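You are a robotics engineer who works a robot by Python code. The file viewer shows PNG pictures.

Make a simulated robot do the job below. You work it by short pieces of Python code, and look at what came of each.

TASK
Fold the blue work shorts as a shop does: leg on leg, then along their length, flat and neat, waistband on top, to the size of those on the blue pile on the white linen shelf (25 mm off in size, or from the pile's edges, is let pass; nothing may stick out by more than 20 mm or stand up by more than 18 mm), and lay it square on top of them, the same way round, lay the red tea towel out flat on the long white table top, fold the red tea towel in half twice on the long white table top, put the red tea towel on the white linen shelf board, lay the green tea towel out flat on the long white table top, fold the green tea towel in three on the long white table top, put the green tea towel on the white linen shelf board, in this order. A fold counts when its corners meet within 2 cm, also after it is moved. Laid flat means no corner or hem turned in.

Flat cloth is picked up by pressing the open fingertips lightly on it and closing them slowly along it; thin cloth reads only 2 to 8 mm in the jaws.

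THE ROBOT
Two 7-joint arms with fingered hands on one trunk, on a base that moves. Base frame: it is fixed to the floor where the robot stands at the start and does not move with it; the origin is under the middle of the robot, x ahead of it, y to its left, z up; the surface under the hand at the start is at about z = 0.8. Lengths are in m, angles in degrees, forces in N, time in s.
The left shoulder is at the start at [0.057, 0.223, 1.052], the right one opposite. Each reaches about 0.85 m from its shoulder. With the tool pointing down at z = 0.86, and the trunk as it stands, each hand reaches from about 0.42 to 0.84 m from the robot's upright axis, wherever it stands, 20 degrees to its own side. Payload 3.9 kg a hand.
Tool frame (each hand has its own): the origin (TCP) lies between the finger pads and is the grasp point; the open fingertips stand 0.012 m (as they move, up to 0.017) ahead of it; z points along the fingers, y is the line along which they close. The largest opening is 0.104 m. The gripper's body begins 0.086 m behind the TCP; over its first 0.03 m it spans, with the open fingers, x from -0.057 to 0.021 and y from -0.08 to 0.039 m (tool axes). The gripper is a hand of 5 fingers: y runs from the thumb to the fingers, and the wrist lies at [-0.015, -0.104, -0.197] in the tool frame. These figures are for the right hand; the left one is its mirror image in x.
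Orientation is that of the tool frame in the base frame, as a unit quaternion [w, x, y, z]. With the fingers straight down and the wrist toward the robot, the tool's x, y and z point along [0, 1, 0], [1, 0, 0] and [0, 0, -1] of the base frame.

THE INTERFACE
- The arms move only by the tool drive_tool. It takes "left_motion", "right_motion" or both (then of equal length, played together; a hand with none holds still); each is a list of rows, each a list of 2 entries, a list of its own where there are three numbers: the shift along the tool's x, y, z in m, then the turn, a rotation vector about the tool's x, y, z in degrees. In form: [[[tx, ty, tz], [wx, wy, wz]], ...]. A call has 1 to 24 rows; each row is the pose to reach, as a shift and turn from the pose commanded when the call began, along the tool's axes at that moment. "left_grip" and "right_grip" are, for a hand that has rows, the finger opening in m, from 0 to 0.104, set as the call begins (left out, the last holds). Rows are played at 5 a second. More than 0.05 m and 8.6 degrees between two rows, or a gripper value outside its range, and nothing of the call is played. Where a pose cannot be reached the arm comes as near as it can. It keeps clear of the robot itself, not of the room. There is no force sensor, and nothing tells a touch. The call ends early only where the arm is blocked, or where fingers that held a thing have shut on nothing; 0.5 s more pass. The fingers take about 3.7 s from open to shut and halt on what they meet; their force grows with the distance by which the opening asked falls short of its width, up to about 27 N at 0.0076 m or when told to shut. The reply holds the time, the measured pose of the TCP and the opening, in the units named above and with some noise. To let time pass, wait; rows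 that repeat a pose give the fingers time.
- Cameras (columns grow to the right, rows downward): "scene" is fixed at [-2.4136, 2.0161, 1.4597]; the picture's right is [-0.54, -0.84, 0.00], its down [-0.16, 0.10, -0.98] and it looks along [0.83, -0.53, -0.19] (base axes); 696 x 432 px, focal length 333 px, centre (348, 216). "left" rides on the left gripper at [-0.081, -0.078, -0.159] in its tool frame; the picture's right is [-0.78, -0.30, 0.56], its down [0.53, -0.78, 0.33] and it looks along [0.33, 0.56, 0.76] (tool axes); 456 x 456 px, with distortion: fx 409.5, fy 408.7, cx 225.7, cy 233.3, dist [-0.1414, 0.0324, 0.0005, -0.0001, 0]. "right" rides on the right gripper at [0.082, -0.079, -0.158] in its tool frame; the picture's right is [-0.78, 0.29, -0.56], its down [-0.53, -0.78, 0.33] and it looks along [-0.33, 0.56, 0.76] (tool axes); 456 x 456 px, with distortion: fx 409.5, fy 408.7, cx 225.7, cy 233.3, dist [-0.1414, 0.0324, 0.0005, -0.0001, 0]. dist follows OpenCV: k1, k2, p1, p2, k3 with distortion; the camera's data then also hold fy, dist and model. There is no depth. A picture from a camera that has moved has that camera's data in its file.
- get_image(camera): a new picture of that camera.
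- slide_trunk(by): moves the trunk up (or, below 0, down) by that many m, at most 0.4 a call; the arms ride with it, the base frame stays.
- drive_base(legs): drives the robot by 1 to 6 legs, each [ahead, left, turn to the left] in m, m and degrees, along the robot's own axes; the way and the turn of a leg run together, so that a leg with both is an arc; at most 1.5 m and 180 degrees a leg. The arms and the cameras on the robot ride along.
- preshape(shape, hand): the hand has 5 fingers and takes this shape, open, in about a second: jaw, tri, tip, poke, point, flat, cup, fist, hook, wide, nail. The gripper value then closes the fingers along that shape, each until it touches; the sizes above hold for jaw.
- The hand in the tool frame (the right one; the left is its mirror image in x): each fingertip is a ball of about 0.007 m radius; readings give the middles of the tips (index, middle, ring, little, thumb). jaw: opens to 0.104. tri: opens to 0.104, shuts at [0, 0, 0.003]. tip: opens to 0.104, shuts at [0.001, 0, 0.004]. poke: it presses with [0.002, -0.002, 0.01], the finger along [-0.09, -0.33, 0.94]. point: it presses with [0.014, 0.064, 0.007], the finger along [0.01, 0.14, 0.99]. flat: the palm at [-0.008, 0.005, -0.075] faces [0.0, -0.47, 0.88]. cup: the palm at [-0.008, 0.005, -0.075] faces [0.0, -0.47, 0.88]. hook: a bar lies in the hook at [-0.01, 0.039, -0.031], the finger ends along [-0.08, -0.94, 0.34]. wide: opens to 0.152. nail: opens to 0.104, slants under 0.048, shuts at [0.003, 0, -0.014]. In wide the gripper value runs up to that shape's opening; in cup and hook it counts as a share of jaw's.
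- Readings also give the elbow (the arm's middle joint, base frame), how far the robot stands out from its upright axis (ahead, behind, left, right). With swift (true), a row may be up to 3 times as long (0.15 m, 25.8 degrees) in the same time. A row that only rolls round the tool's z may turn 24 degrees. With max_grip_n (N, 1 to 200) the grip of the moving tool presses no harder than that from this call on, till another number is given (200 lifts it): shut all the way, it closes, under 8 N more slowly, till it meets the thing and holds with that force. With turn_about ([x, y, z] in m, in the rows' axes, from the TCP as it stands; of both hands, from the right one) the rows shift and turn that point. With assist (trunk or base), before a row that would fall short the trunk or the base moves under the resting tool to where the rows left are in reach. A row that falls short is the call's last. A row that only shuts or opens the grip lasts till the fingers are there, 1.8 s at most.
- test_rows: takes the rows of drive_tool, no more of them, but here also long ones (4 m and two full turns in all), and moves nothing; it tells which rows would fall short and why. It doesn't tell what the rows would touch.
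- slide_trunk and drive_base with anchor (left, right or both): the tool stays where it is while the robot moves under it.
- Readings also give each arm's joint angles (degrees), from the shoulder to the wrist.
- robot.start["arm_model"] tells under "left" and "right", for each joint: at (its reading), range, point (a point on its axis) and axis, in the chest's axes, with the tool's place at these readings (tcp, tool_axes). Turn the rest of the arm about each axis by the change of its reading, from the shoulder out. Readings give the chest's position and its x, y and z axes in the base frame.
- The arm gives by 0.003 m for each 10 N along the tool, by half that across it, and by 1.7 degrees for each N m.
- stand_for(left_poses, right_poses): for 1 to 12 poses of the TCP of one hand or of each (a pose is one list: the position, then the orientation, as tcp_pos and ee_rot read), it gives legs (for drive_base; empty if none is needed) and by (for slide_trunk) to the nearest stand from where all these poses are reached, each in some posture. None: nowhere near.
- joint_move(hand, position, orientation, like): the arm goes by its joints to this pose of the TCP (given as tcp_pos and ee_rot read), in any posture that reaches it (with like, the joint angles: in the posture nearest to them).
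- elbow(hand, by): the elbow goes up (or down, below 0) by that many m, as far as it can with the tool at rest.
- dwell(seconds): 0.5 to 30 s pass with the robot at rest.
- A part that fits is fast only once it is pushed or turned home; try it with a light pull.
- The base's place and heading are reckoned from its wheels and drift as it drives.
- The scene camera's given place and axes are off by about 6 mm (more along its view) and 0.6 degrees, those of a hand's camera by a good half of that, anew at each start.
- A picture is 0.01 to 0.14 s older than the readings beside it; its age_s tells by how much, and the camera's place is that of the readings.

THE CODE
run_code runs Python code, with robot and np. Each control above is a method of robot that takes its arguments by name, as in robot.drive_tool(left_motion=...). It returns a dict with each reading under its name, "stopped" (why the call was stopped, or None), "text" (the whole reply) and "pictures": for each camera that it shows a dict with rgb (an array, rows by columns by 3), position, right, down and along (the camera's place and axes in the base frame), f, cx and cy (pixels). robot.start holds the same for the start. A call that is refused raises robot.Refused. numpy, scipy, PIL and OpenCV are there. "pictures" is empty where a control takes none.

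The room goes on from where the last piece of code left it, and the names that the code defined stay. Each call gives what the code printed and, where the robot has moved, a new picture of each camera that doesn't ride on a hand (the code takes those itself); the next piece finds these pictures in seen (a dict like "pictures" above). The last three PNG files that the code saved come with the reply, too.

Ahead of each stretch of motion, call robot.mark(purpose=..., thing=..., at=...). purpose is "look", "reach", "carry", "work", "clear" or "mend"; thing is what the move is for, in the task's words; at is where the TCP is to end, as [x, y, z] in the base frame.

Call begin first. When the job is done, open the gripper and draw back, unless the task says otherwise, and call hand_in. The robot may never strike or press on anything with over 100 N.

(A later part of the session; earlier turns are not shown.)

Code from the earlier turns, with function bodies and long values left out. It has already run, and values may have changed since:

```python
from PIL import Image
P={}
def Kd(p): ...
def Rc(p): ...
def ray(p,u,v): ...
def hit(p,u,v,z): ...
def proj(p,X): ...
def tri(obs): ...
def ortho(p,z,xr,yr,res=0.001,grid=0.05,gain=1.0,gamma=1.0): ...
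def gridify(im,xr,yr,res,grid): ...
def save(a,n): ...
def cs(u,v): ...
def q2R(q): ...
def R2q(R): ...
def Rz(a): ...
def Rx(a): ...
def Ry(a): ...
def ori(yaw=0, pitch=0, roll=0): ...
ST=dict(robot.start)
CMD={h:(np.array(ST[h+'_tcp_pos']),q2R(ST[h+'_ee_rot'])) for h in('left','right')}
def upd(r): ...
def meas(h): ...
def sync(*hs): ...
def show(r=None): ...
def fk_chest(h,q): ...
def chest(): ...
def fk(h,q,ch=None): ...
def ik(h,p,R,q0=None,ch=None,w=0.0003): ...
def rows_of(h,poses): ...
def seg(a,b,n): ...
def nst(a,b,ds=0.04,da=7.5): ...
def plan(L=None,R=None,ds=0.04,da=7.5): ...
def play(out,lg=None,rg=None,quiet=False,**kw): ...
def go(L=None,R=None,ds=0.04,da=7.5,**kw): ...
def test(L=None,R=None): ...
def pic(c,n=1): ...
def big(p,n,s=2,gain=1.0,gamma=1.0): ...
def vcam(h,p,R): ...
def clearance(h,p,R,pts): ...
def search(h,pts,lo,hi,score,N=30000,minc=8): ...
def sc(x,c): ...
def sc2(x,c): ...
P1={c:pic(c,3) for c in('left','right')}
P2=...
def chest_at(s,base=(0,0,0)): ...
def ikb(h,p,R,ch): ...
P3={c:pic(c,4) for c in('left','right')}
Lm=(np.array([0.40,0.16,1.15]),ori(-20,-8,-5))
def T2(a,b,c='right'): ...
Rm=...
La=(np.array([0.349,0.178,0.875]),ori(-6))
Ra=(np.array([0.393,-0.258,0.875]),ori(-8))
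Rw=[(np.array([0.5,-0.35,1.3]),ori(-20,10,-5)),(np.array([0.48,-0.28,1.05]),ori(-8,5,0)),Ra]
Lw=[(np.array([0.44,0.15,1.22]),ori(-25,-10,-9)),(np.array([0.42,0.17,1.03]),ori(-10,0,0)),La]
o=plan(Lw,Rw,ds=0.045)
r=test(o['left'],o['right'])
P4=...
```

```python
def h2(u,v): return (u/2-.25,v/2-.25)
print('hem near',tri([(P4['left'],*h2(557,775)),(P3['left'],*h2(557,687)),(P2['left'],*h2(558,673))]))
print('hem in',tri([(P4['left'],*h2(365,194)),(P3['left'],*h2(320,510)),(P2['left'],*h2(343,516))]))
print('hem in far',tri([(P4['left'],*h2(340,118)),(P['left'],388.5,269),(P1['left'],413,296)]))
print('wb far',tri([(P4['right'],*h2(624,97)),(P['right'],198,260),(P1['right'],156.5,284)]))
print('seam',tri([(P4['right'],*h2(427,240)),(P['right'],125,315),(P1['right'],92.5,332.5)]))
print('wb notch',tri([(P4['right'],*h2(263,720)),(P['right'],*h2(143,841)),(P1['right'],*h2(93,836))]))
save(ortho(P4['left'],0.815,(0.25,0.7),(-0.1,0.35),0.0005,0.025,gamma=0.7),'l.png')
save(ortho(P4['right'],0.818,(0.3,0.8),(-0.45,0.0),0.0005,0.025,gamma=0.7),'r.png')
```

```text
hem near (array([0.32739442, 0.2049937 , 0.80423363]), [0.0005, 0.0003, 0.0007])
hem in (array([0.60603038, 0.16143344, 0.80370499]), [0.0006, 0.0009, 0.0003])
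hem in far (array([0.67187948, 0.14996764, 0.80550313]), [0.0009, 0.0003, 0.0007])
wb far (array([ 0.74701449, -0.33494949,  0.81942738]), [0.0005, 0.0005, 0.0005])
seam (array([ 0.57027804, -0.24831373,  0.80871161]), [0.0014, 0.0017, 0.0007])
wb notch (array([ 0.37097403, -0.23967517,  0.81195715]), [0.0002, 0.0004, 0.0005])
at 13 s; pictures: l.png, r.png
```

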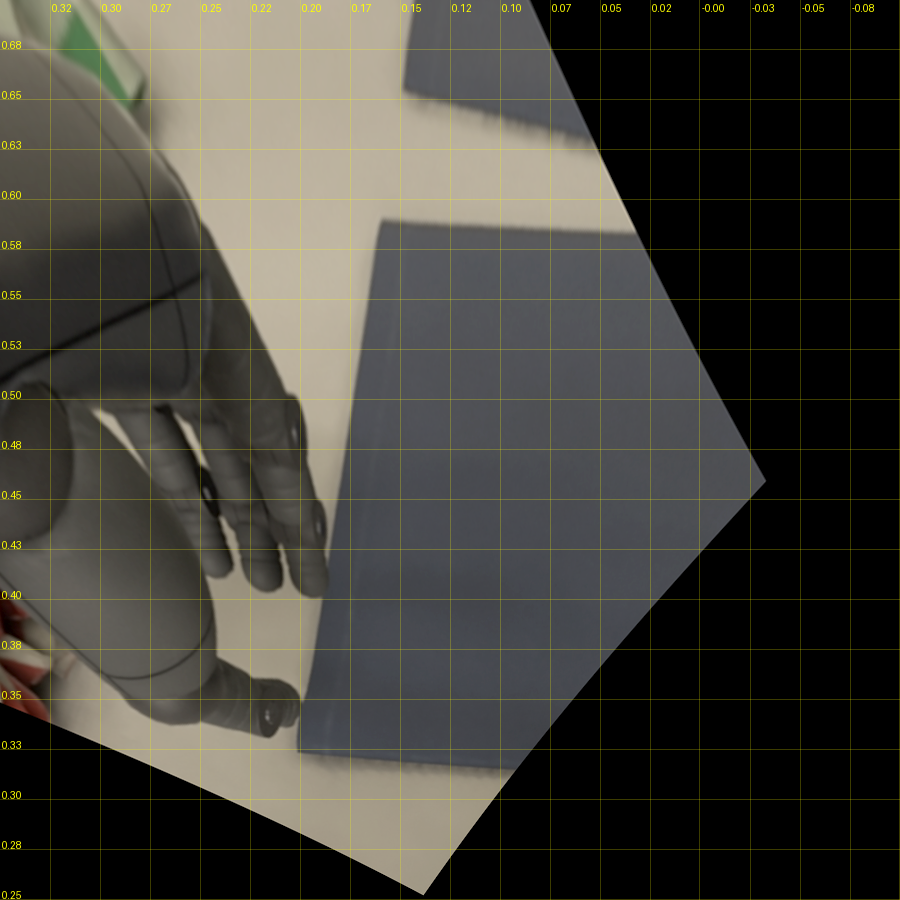

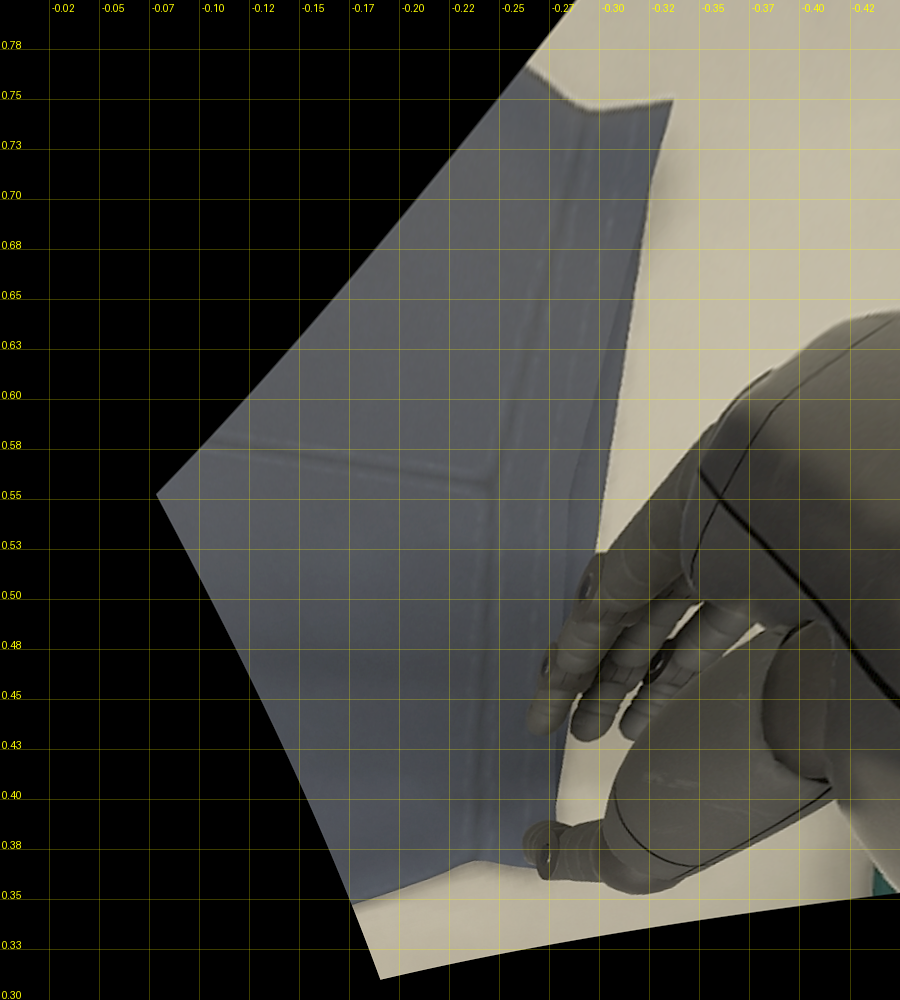

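```python
Lg=(np.array([0.344,0.177,0.816]),ori(-6));Rg=(np.array([0.384,-0.258,0.818]),ori(-8))
robot.mark(purpose='reach',thing='blue work shorts, near hem corner and near waistband corner',at=Rg[0].tolist())
up=np.array([0,0,1.])
go([(Lg[0]+0.015*up,Lg[1]),Lg],[(Rg[0]+0.015*up,Rg[1]),Rg],ds=[0.025,0.008])
print(ST['left_fingertips'],ST['right_fingertips'],ST['left_elbow'],ST['right_elbow'])
def snap(n=2,g=0.7):
    global PP
    PP={c:pic(c,n) for c in('left','right')}
    a=np.concatenate([PP['left']['rgb'],PP['right']['rgb']],1)
    a=((a/255.)**g*255).astype(np.uint8)
    Image.fromarray(a).resize((1824,912),Image.BICUBIC).save('h.png');return PP
snap();
```

```text
t 14.3 stop None base [0.0028, 0.0014, -0.1] chest [-0.0175, -0.0003, 1.1717] trunk [-0.286, 0.105]
  left [0.3469 0.1787 0.8148] err [ 0.0029  0.0017 -0.0012] 0.4 gap 0.0328 q [86.5, 54.5, -123.6, 136.2, 17.6, -67.9, 98.9]
  right [ 0.3863 -0.2554  0.8178] err [ 0.0023  0.0026 -0.0002] 0.3 gap 0.0328 q [90.3, 63.2, -123.5, 130.2, 23.2, -64.5, 99.7]
[[-0.0057, 0.0226, 0.0042], [0.012, 0.0224, 0.0041], [0.0266, 0.0247, 0.0002], [0.0422, 0.0251, -0.0122], [0.0002, -0.0241, 0.0025]] [[0.0063, 0.0226, 0.0041], [-0.0115, 0.0226, 0.0042], [-0.0273, 0.024, 0.0003], [-0.042, 0.0259, -0.012], [-0.0002, -0.0243, 0.0029]] [0.223, 0.48, 1.139] [0.184, -0.508, 1.154]
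at 14 s; pictures: scene, h.png
```

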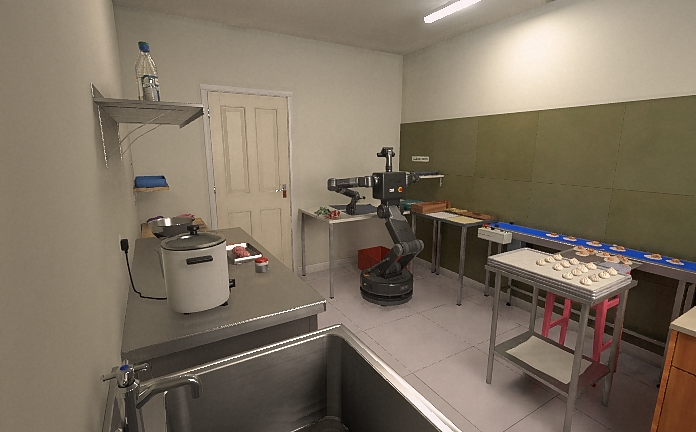

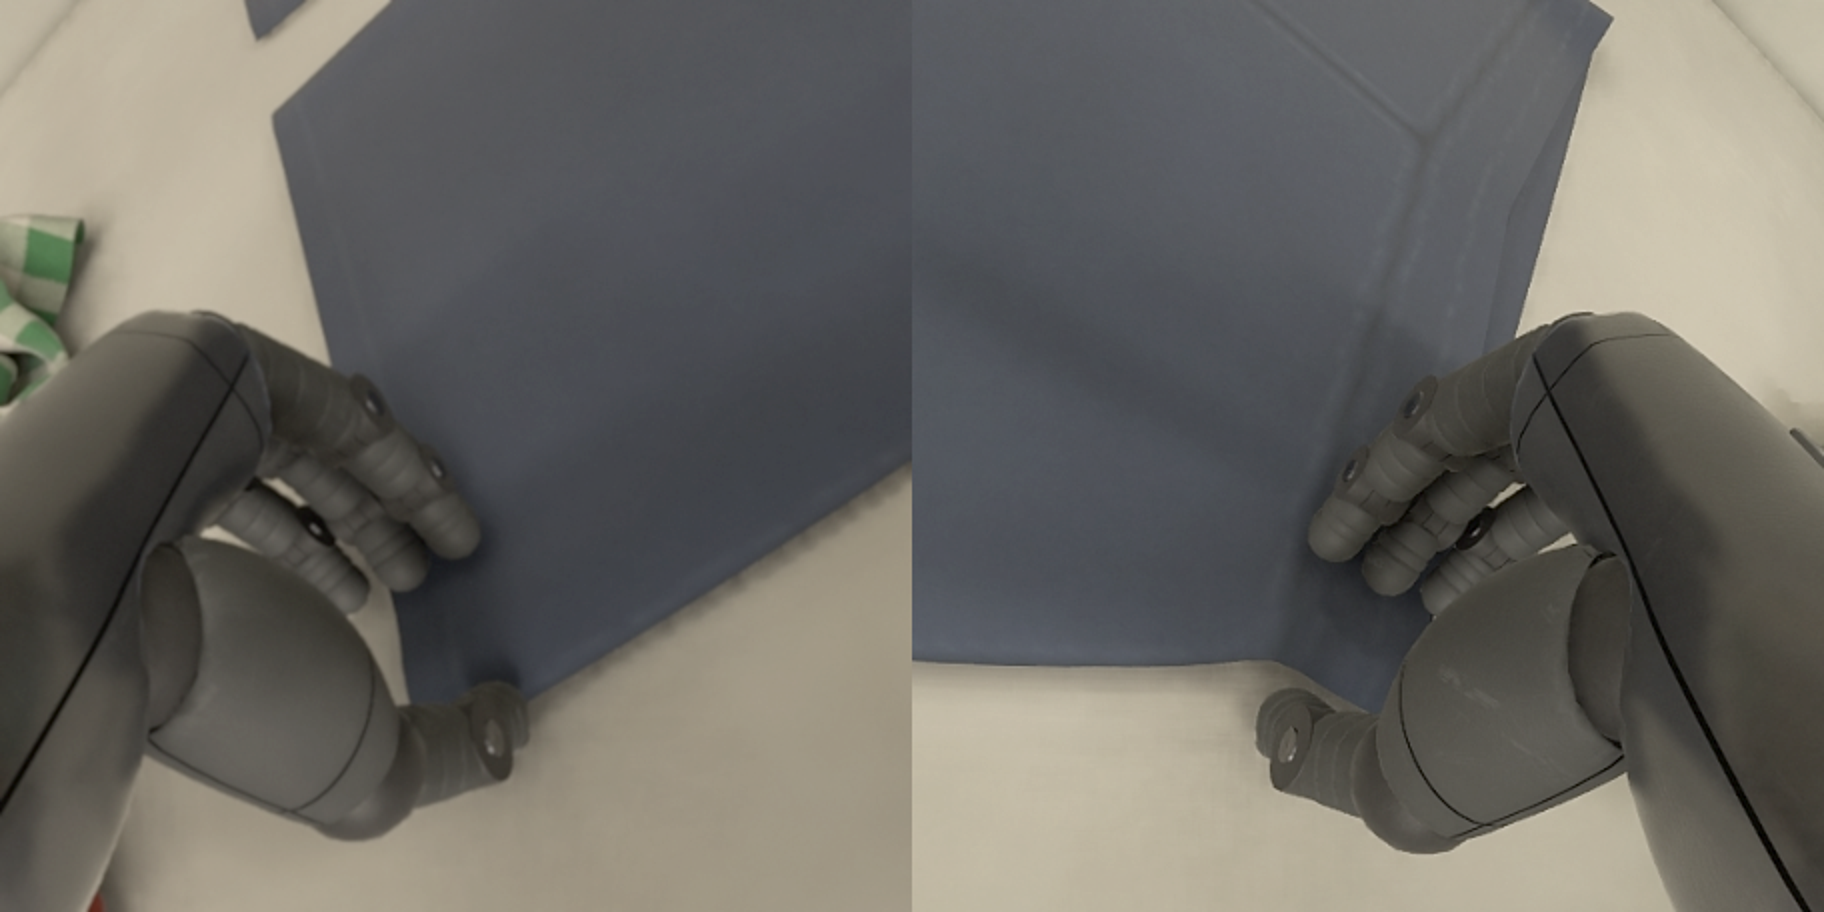

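```python
sync()
Lg=(np.array([0.346,0.177,0.810]),CMD['left'][1]);Rg=(np.array([0.387,-0.257,0.810]),CMD['right'][1])
go([Lg],[Rg],ds=0.005)
print(ST['left_fingertips'],ST['right_fingertips'])
snap();
```

```text
t 15.0 stop None base [0.0028, 0.0014, -0.1] chest [-0.0184, 0.0001, 1.1719] trunk [-0.286, 0.105]
  left [0.3469 0.1777 0.8131] err [0.0009 0.0007 0.0031] 0.5 gap 0.033 q [85.9, 54.1, -123.5, 136.0, 16.9, -68.3, 99.4]
  right [ 0.3867 -0.2555  0.8136] err [-0.0003  0.0015  0.0036] 0.4 gap 0.033 q [89.3, 63.0, -123.5, 129.5, 22.0, -64.1, 100.2]
[[-0.0057, 0.0226, 0.0042], [0.012, 0.0224, 0.0041], [0.0266, 0.0247, 0.0002], [0.0422, 0.0251, -0.0122], [0.0002, -0.0241, 0.0025]] [[0.0063, 0.0226, 0.0041], [-0.0114, 0.0229, 0.0027], [-0.0273, 0.024, 0.0003], [-0.042, 0.0259, -0.012], [-0.0002, -0.0243, 0.0029]]
at 15 s; pictures: scene, h.png
```

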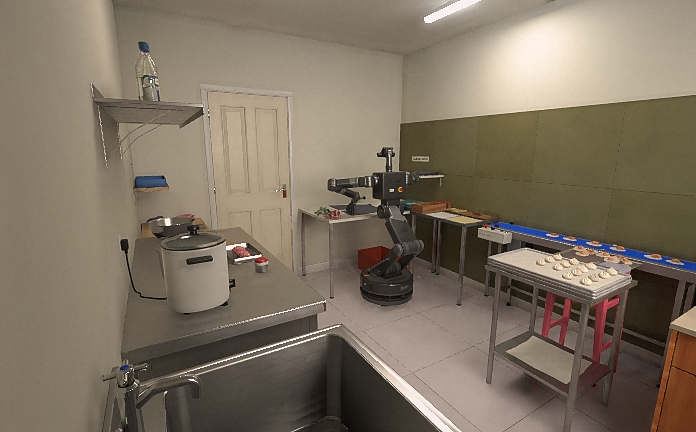

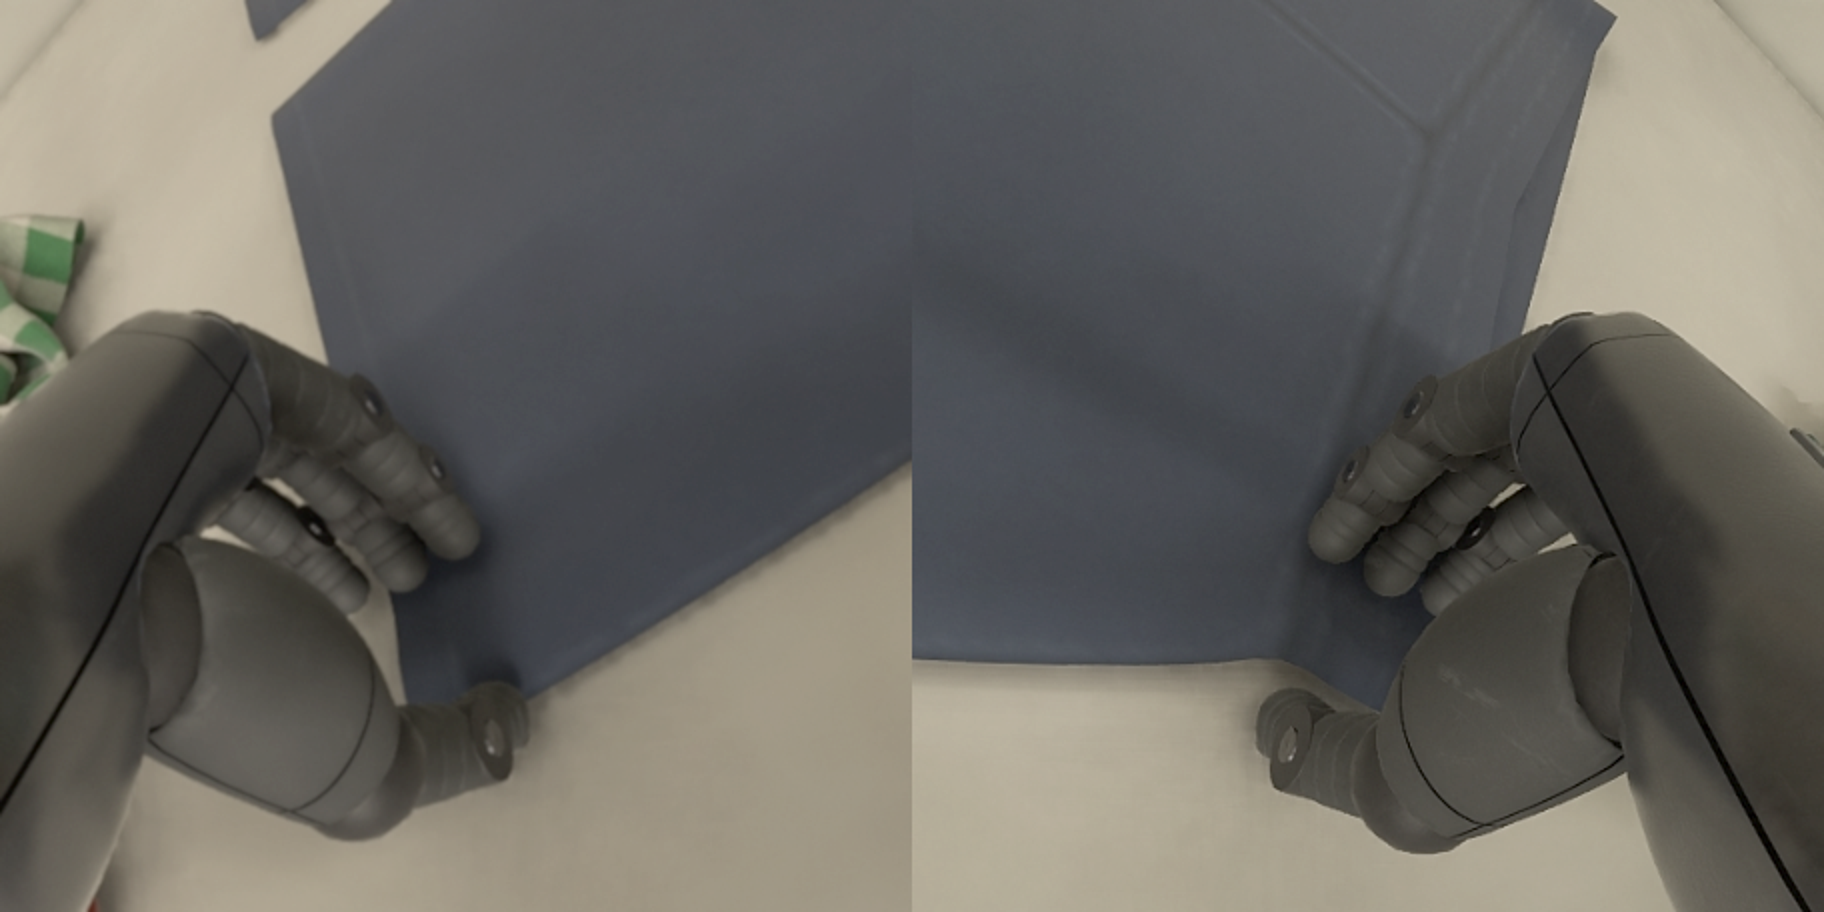

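```python
def shift(h,d): return (CMD[h][0]+np.array(d,float),CMD[h][1])
def hold(h,n,d=(0,0,0)): return seg(CMD[h],shift(h,d),n)
r=play({'left':hold('left',7,(0,0,0.001)),'right':hold('right',7,(0,0,0.001))},lg=0.0,rg=0.0)
print(r['text'][:300]);print(ST['left_fingertips'],ST['right_fingertips'])
snap();
```

```text
t 18.4 stop None base [0.0028, 0.0014, -0.1] chest [-0.018, 0.0, 1.1717] trunk [-0.286, 0.105]
  left [0.3464 0.1775 0.8133] err [0.0004 0.0005 0.0023] 0.3 gap 0.0 q [85.9, 54.3, -123.4, 136.1, 17.0, -68.2, 99.3]
  right [ 0.3877 -0.2557  0.8141] err [0.0007 0.0013 0.0031] 0.4 gap 0.0015 q [89.5, 63.1, -123.4, 129.5, 22.3, -63.9, 100.0]
clock: 18.4
left_tcp_pos: [0.3464, 0.1775, 0.8133]
left_ee_rot: [0.003, 0.745, 0.667, 0.002]
left_finger_gap: 0.0
left_shape: jaw
left_fingertips: [[-0.0075, 0.0057, 0.0037], [0.0104, 0.0019, 0.0033], [0.0266, 0.0004, -0.0003], [0.0419, 0.0018, -0.0121], [0.0003, 0.003, 0.0008]]
left_joint angles: [
[[-0.0075, 0.0057, 0.0037], [0.0104, 0.0019, 0.0033], [0.0266, 0.0004, -0.0003], [0.0419, 0.0018, -0.0121], [0.0003, 0.003, 0.0008]] [[0.0095, 0.0081, 0.0044], [-0.01, 0.006, 0.0033], [-0.0266, 0.0021, 0.0001], [-0.0435, 0.0056, -0.013], [0.0032, -0.0022, 0.0019]]
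at 18 s; pictures: scene, h.png
```

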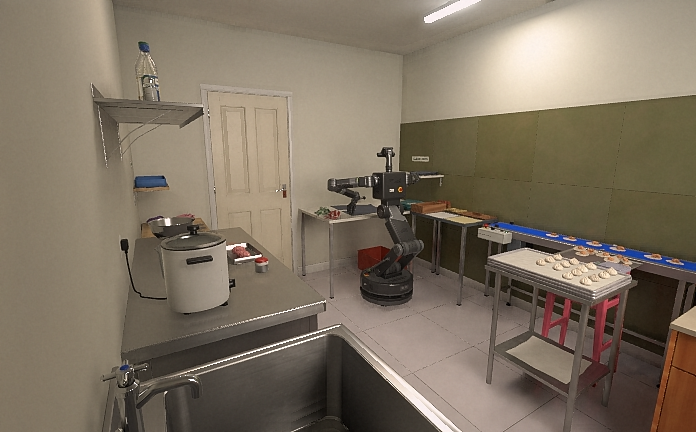

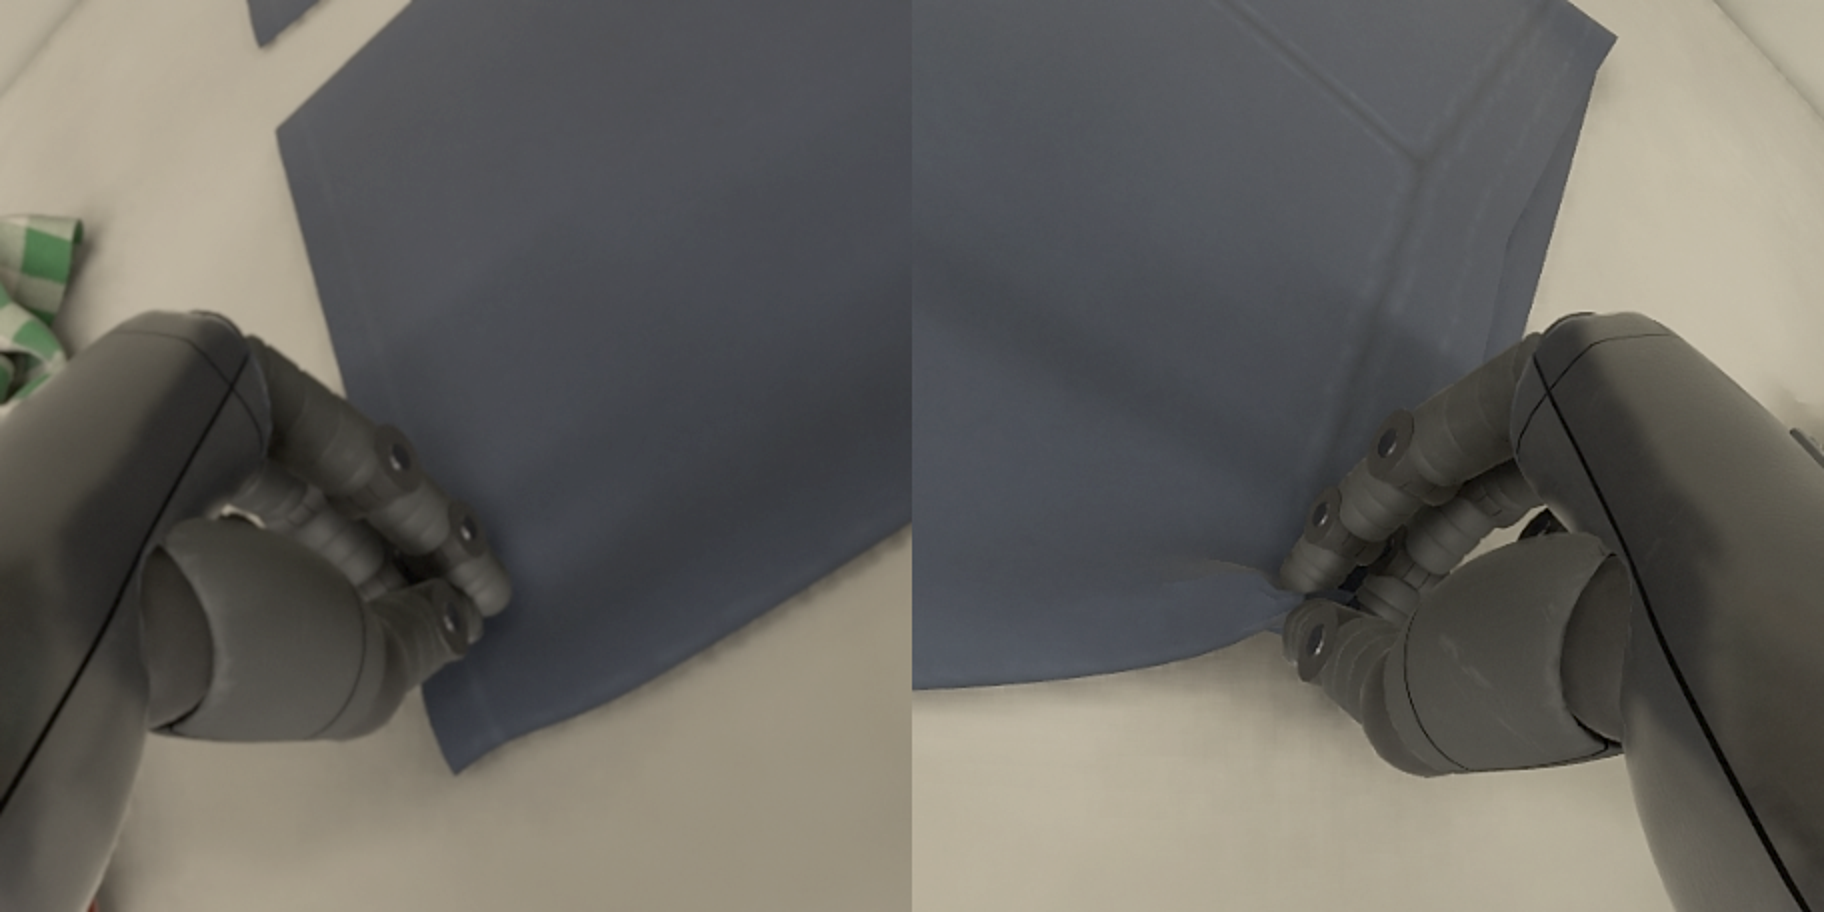

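```python
print(hit(PP['left'],*h2(456,774),0.805),hit(PP['left'],*h2(560,722),0.805),hit(PP['left'],*h2(800,597),0.805),hit(PP['left'],*h2(277,131),0.805))
robot.mark(purpose='mend',thing='blue work shorts, near hem corner',at=[0.331,0.176,0.812])
Ro=ori(-6,6)
go([(np.array([0.344,0.177,0.828]),ori(-6,2))],None,ds=0.02,quiet=True)
o={'left':seg(CMD['left'],(np.array([0.329,0.176,0.828]),Ro),6)}
play(o,lg=0.04)
print(ST['left_fingertips'])
snap();
```

```text
[0.31731154 0.19907128 0.805     ] [0.31383746 0.16999475 0.805     ] [0.30665833 0.11252872 0.805     ] [0.58924969 0.16271288 0.805     ]
t 21.0 stop None base [0.0028, 0.0014, -0.1] chest [-0.018, 0.0002, 1.1717] trunk [-0.286, 0.105]
  left [0.3285 0.1765 0.8283] err [-0.0005  0.0005  0.0003] 0.1 gap 0.0395 q [82.4, 56.3, -123.6, 142.3, 6.8, -74.9, 102.4]
  right [ 0.3878 -0.2556  0.8141] err [0.0008 0.0014 0.0031] 0.4 gap 0.0015 q [89.5, 63.1, -123.4, 129.5, 22.3, -63.9, 100.0]
[[-0.007, 0.0273, 0.0041], [0.0106, 0.0282, 0.0047], [0.0278, 0.027, -0.0002], [0.0421, 0.0298, -0.0118], [-0.0001, -0.0274, 0.0037]]
at 21 s; pictures: scene, h.png
```

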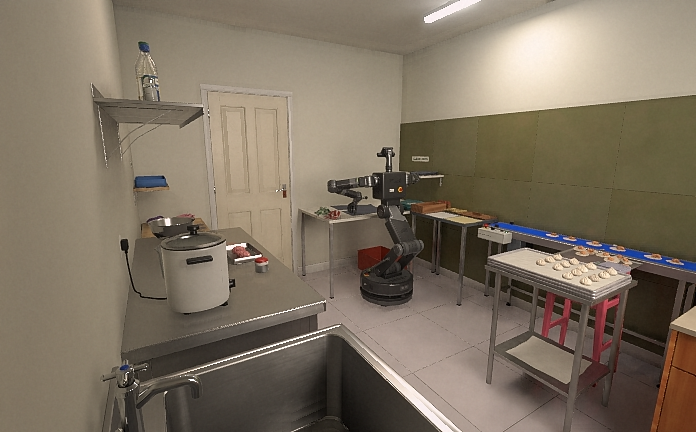

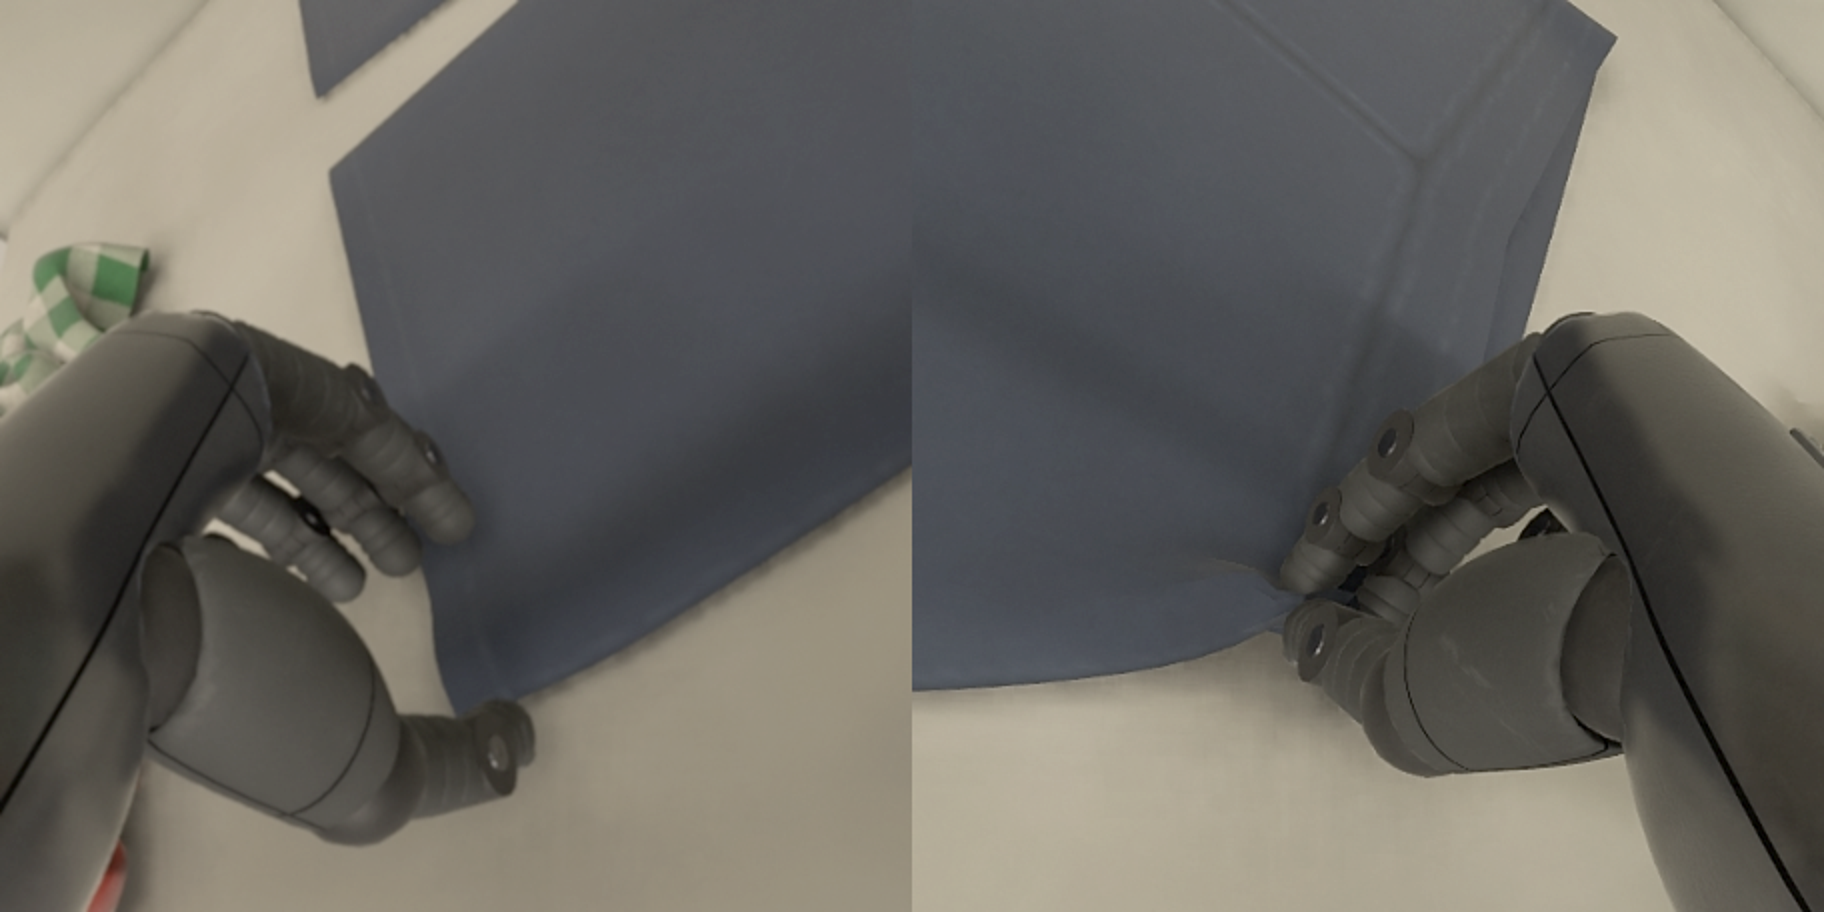

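```python
go([(np.array([0.331,0.175,0.8105]),ori(-6,4.5))],None,ds=0.007)
print(ST['left_fingertips'])
r=play({'left':hold('left',7,(0.006,0,-0.0005))},lg=0.0)
print(ST['left_fingertips'])
snap();
```

```text
t 22.1 stop None base [0.0028, 0.0014, -0.1] chest [-0.0185, -0.0001, 1.1716] trunk [-0.286, 0.105]
  left [0.3304 0.1745 0.8143] err [-0.0006 -0.0005  0.0038] 0.3 gap 0.04 q [82.3, 54.5, -124.3, 139.7, 8.2, -73.3, 102.9]
  right [ 0.3877 -0.2557  0.814 ] err [0.0007 0.0013 0.003 ] 0.4 gap 0.0015 q [89.5, 63.1, -123.4, 129.4, 22.3, -63.9, 100.0]
[[-0.007, 0.0273, 0.0041], [0.0106, 0.0282, 0.0047], [0.0278, 0.027, -0.0002], [0.0421, 0.0298, -0.0118], [0.0008, -0.0276, 0.0026]]
t 26.1 stop None base [0.0028, 0.0014, -0.1] chest [-0.0189, -0.0003, 1.1715] trunk [-0.286, 0.105]
  left [0.3362 0.1743 0.8147] err [-0.0008 -0.0007  0.0047] 0.3 gap 0.0 q [82.4, 54.5, -123.9, 138.9, 8.5, -72.6, 102.6]
  right [ 0.3873 -0.2559  0.8142] err [0.0003 0.0011 0.0032] 0.4 gap 0.0015 q [89.5, 63.1, -123.4, 129.5, 22.3, -63.9, 100.0]
[[-0.0061, 0.0035, 0.0041], [0.0084, 0.0031, 0.0049], [0.0286, -0.0005, 0.0012], [0.0415, 0.0024, -0.0117], [-0.0003, -0.0102, 0.0035]]
at 26 s; pictures: scene, h.png
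```

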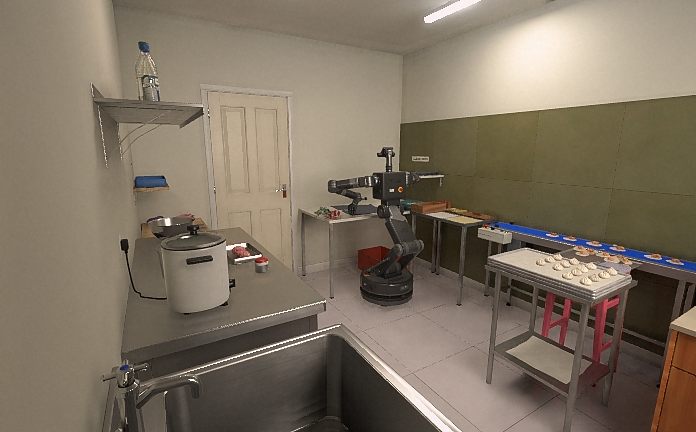

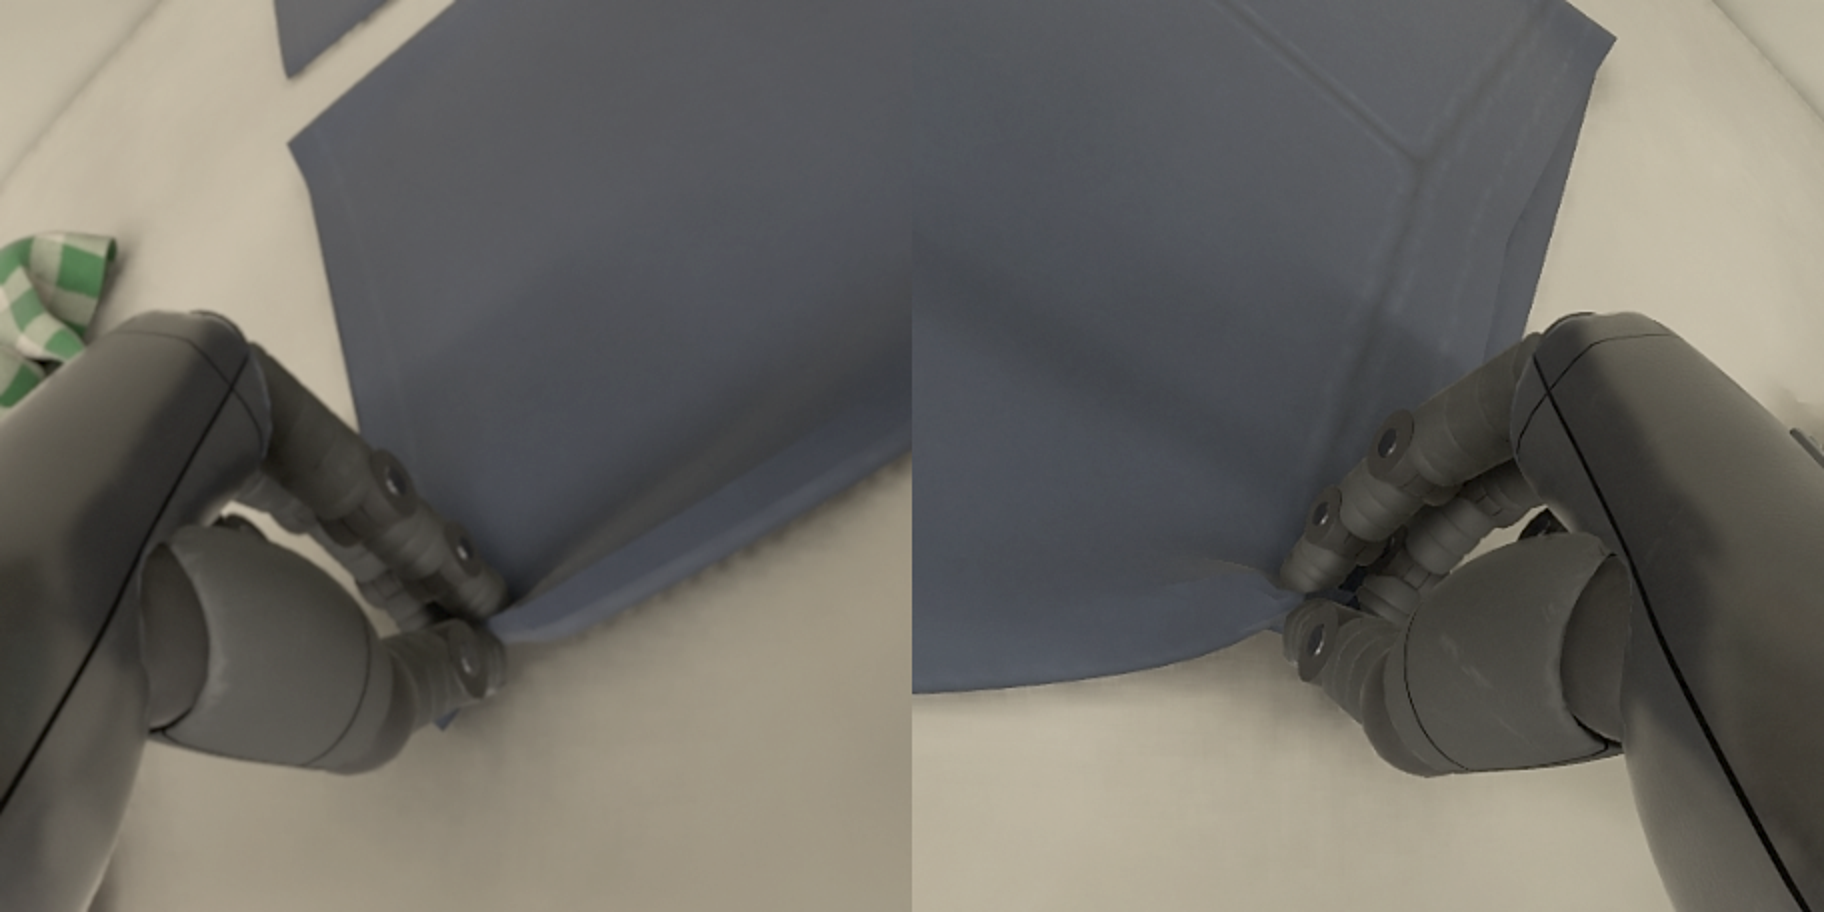

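```python
seam=hit(PP['right'],*h2(1420-912,160),0.808);wbf=hit(PP['right'],*h2(1617-912,38),0.818)
hi_n=hit(PP['left'],*h2(288,144),0.804);hi_f=hit(PP['left'],*h2(288,78),0.805)
print(seam,wbf,hi_n,hi_f)
c0=seam[:2];c1=(hi_n[:2]+hi_f[:2])/2
u=(c1-c0)/np.linalg.norm(c1-c0);n=np.array([u[1],-u[0]]);print(u,n)
G={}
for h in('left','right'):
    p=meas(h)[0];d=(p[:2]-c0)@n;G[h]=(p[:2]-d*n,-d);print(h,G[h])
def arc(h,th,k=0.86,z0=0.816):
    c,r=G[h];t=np.radians(th)
    s=-np.cos(t);z=np.sin(t)
    m=0.55/(abs(s)+abs(z))+0.45
    return np.r_[c+n*r*s*m,z0+r*z*m*k]
robot.mark(purpose='work',thing='blue work shorts: fold near leg onto far leg',at=[0.74,-0.31,0.83])
ths=[4,10,18,27,36,45]
go([(arc('left',t),ori(-6,4.5)) for t in ths],[(arc('right',t),ori(-8,0)) for t in ths],ds=0.03)
print(ST['left_elbow'],ST['right_elbow'])
snap();
```

```text
[ 0.55355186 -0.24746209  0.808     ] [ 0.72873719 -0.33723557  0.818     ] [0.6073534  0.16572935 0.804     ] [0.66294733 0.14971014 0.805     ]
[0.19742371 0.98031825] [ 0.98031825 -0.19742371]
left (array([0.62670735, 0.11579549]), np.float64(0.29633983207323056))
right (array([ 0.54543895, -0.28774719]), np.float64(0.16131388725532803))
t 29.1 stop None base [0.0028, 0.0014, -0.1] chest [-0.0165, -0.0005, 1.1702] trunk [-0.286, 0.105]
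  left [0.4543 0.1505 0.967 ] err [-0.0001 -0.     -0.0002] 0.3 gap 0.0 q [107.7, 49.3, -110.3, 127.1, 50.5, -67.1, 83.1]
  right [ 0.4514 -0.2679  0.8981] err [-0.0002  0.001  -0.0002] 0.2 gap 0.0013 q [105.0, 62.8, -119.8, 123.5, 45.4, -62.0, 84.2]
[0.244, 0.459, 1.222] [0.186, -0.506, 1.195]
at 29 s; pictures: scene, h.png
```

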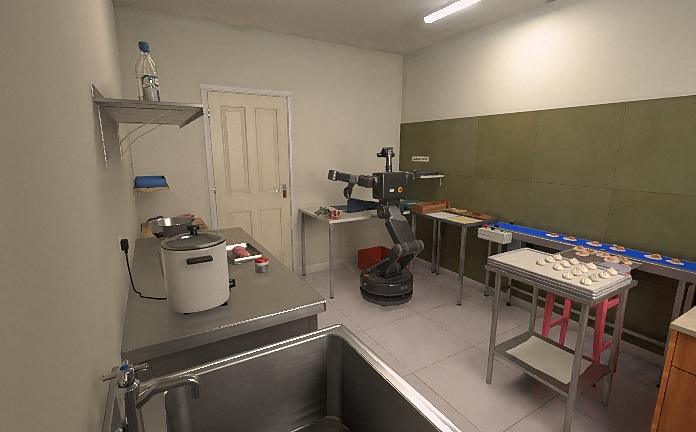

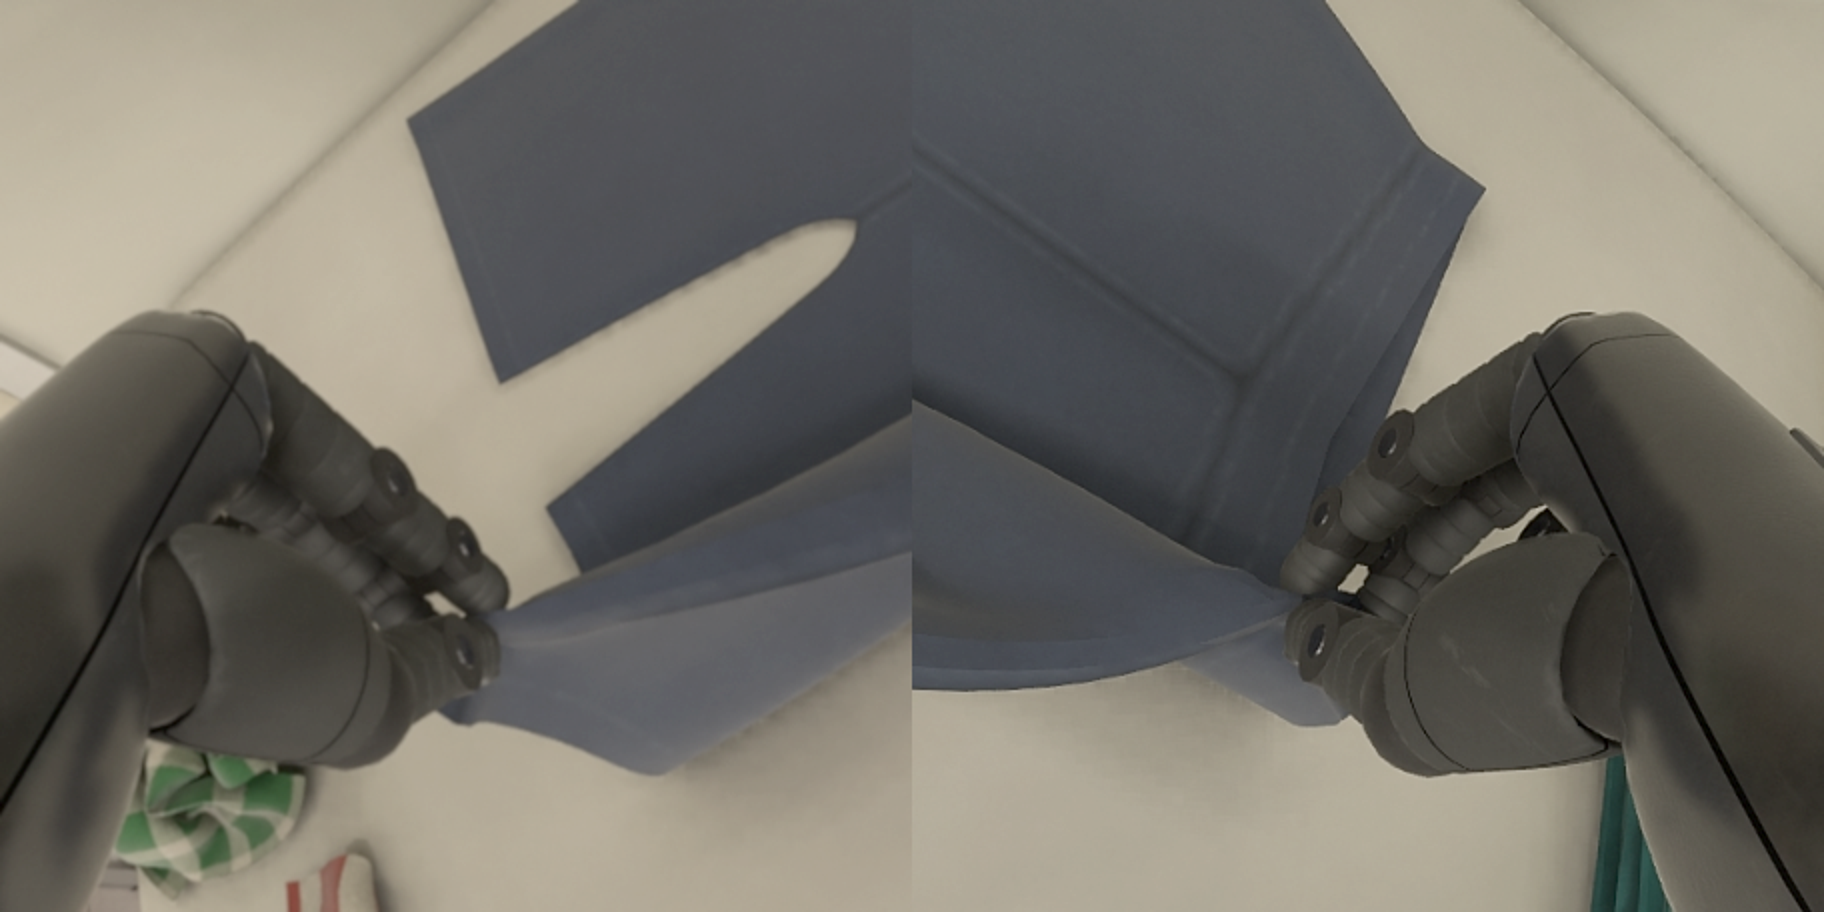

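```python
def HL(u,v,z=0.805): return hit(PP['left'],*h2(u,v),z).round(4)
def HR(u,v,z=0.805): return hit(PP['right'],*h2(u-912,v),z).round(4)
print('far hem out',HL(407,120),'far hem in',HL(500,383),'crotch',HL(856,221),'near in',HL(547,507))
print('wb far',HR(1486,188,0.817),'notch',HR(1420,143,0.81),'seam',HR(1243,378,0.808))
ths=[55,65,75,85,95,105,115,125,135]
o=plan([(arc('left',t),ori(-6,4.5)) for t in ths],[(arc('right',t),ori(-8,0)) for t in ths],ds=0.04)
print([(a[0].round(3).tolist(),b[0].round(3).tolist()) for a,b in zip(o['left'],o['right'])])
test(o['left'],o['right'])
for s,bx in [(0.11,0.18),(0.05,0.15),(0,0.12),(0,0.14),(-0.05,0.11)]:
    ch=chest_at(s,(bx,0,0));print(s,bx)
    for pit in (-15,0,15): print('  ',pit,ikb('left',(0.915,0.075,0.83),ori(-8,pit),ch),ikb('right',(0.71,-0.315,0.83),ori(-8,pit-15),ch))
```

```text
far hem out [0.9434 0.1045 0.805 ] far hem in [0.6624 0.15   0.805 ] crotch [ 0.5966 -0.0306  0.805 ] near in [0.5785 0.1616 0.805 ]
wb far [ 0.7333 -0.3378  0.817 ] notch [ 0.7414 -0.2973  0.81  ] seam [ 0.5577 -0.2489  0.808 ]
[([0.47, 0.147, 0.98], [0.46, -0.271, 0.905]), ([0.486, 0.144, 0.992], [0.469, -0.272, 0.912]), ([0.503, 0.141, 1.004], [0.478, -0.274, 0.918]), ([0.521, 0.137, 1.016], [0.488, -0.276, 0.925]), ([0.54, 0.133, 1.026], [0.498, -0.278, 0.931]), ([0.559, 0.129, 1.037], [0.509, -0.28, 0.936]), ([0.581, 0.125, 1.048], [0.52, -0.283, 0.942]), ([0.602, 0.121, 1.059], [0.532, -0.285, 0.948]), ([0.627, 0.116, 1.059], [0.545, -0.288, 0.948]), ([0.651, 0.111, 1.059], [0.559, -0.29, 0.948]), ([0.673, 0.107, 1.048], [0.57, -0.293, 0.942]), ([0.694, 0.102, 1.037], [0.582, -0.295, 0.936]), ([0.714, 0.098, 1.026], [0.593, -0.297, 0.931]), ([0.733, 0.094, 1.016], [0.603, -0.299, 0.925]), ([0.75, 0.091, 1.004], [0.613, -0.301, 0.918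]), ([0.767, 0.087, 0.992], [0.622, -0.303, 0.912]), ([0.783, 0.084, 0.98], [0.631, -0.305, 0.905]), ([0.799, 0.081, 0.967], [0.639, -0.307, 0.898])]
left hand would fall short: row 16, 17, 18 (row 16: the arm is stretched; short by 0.006 m and 0.0 degrees; the last pose is in reach with the trunk moved by -0.2 m; with assist the robot looks for a place from which the rows are in reach)
left fingertips at the last pose, as now bent (base frame): [[0.803, 0.073, 0.962], [0.803, 0.092, 0.962], [0.801, 0.109, 0.966], [0.804, 0.122, 0.979], [0.792, 0.082, 0.963]]
right fingertips at the last pose, as now bent (base frame): [[0.649, -0.299, 0.894], [0.643, -0.316, 0.895], [0.637, -0.333, 0.898], [0.638, -0.349, 0.911], [0.636, -0.303, 0.896]]
0.11 0.18
   -15 (array([ 81.,  -8., -56.,   7.,  49., -53.,   8.]), 0.0244, 6.7) (array([  48.,   27.,  -19.,   74.,   32., -103.,   17.]), 0.0, 0.0)
   0 (array([ 74., -10., -10.,  16.,   3., -48.,   5.]), 0.0, 0.0) (array([ 36.,  26., -11.,  90.,  25., -96.,  17.]), 0.0, 0.0)
   15 (array([ 56.,  -1., -25.,  48.,   6., -46.,  16.]), 0.0, 0.0) (array([ 25.,  21.,  -2., 102.,  15., -85.,  13.]), 0.0, 0.0)
0.05 0.15
   -15 (array([ 89.,  -8., -54.,   7.,  49., -57.,   7.]), 0.0271, 7.8) (array([  61.,   31.,  -27.,   72.,   41., -106.,   20.]), 0.0, 0.0)
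   0 (array([ 87.,  -8., -44.,   7.,  37., -49.,   7.]), 0.0016, 0.4) (array([  49.,   31.,  -18.,   89.,   32., -100.,   22.]), 0.0, 0.0)
   15 (array([ 66.,  -1., -27.,  48.,  10., -51.,  16.]), 0.0, 0.0) (array([ 36.,  24.,  -4., 102.,  18., -93.,  15.]), 0.0, 0.0)
0 0.12
   -15 (array([ 96.,  -7., -58.,   7.,  54., -59.,   7.]), 0.0341, 9.9) (array([  69.,   25.,  -20.,   66.,   32., -113.,   14.]), 0.0, 0.0)
   0 (array([ 94.,  -8., -48.,   7.,  43., -51.,   7.]), 0.0088, 2.4) (array([  58.,   25.,  -12.,   85.,   26., -108.,   15.]), 0.0, 0.0)
   15 (array([ 75.,  -3., -23.,  42.,  11., -54.,  12.]), 0.0, 0.0) (array([  47.,   20.,   -2.,  100.,   16., -100.,   11.]), 0.0, 0.0)
0 0.14
   -15 (array([ 96.,  -8., -55.,   7.,  51., -62.,   7.]), 0.0242, 7.2) (array([  68.,   30.,  -25.,   73.,   41., -113.,   21.]), 0.0, 0.0)
   0 (array([ 88.,  -9., -15.,  18.,   9., -60.,   6.]), 0.0, 0.0) (array([  56.,   28.,  -13.,   91.,   30., -109.,   19.]), 0.0, 0.0)
   15 (array([ 71.,  -0., -26.,  52.,  11., -59.,  15.]), 0.0, 0.0) (array([  45.,   27.,   -6.,  104.,   22., -100.,   17.]), 0.0, 0.0)
-0.05 0.11
   -15 (array([103.,  -8., -57.,   7.,  54., -63.,   7.]), 0.0332, 10.0) (array([  81.,   32.,  -34.,   66.,   48., -113.,   21.]), 0.0, 0.0)
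   0 (array([102.,  -8., -53.,   7.,  49., -55.,   7.]), 0.0077, 2.2) (array([  68.,   28.,  -15.,   85.,   31., -113.,   18.]), 0.0, 0.0)
   15 (array([ 82.,  -2., -25.,  44.,  14., -60.,  13.]), 0.0, 0.0) (array([  57.,   21.,   -2.,  100.,   17., -107.,   11.]), 0.0, 0.0)
at 29 s; pictures: scene
```

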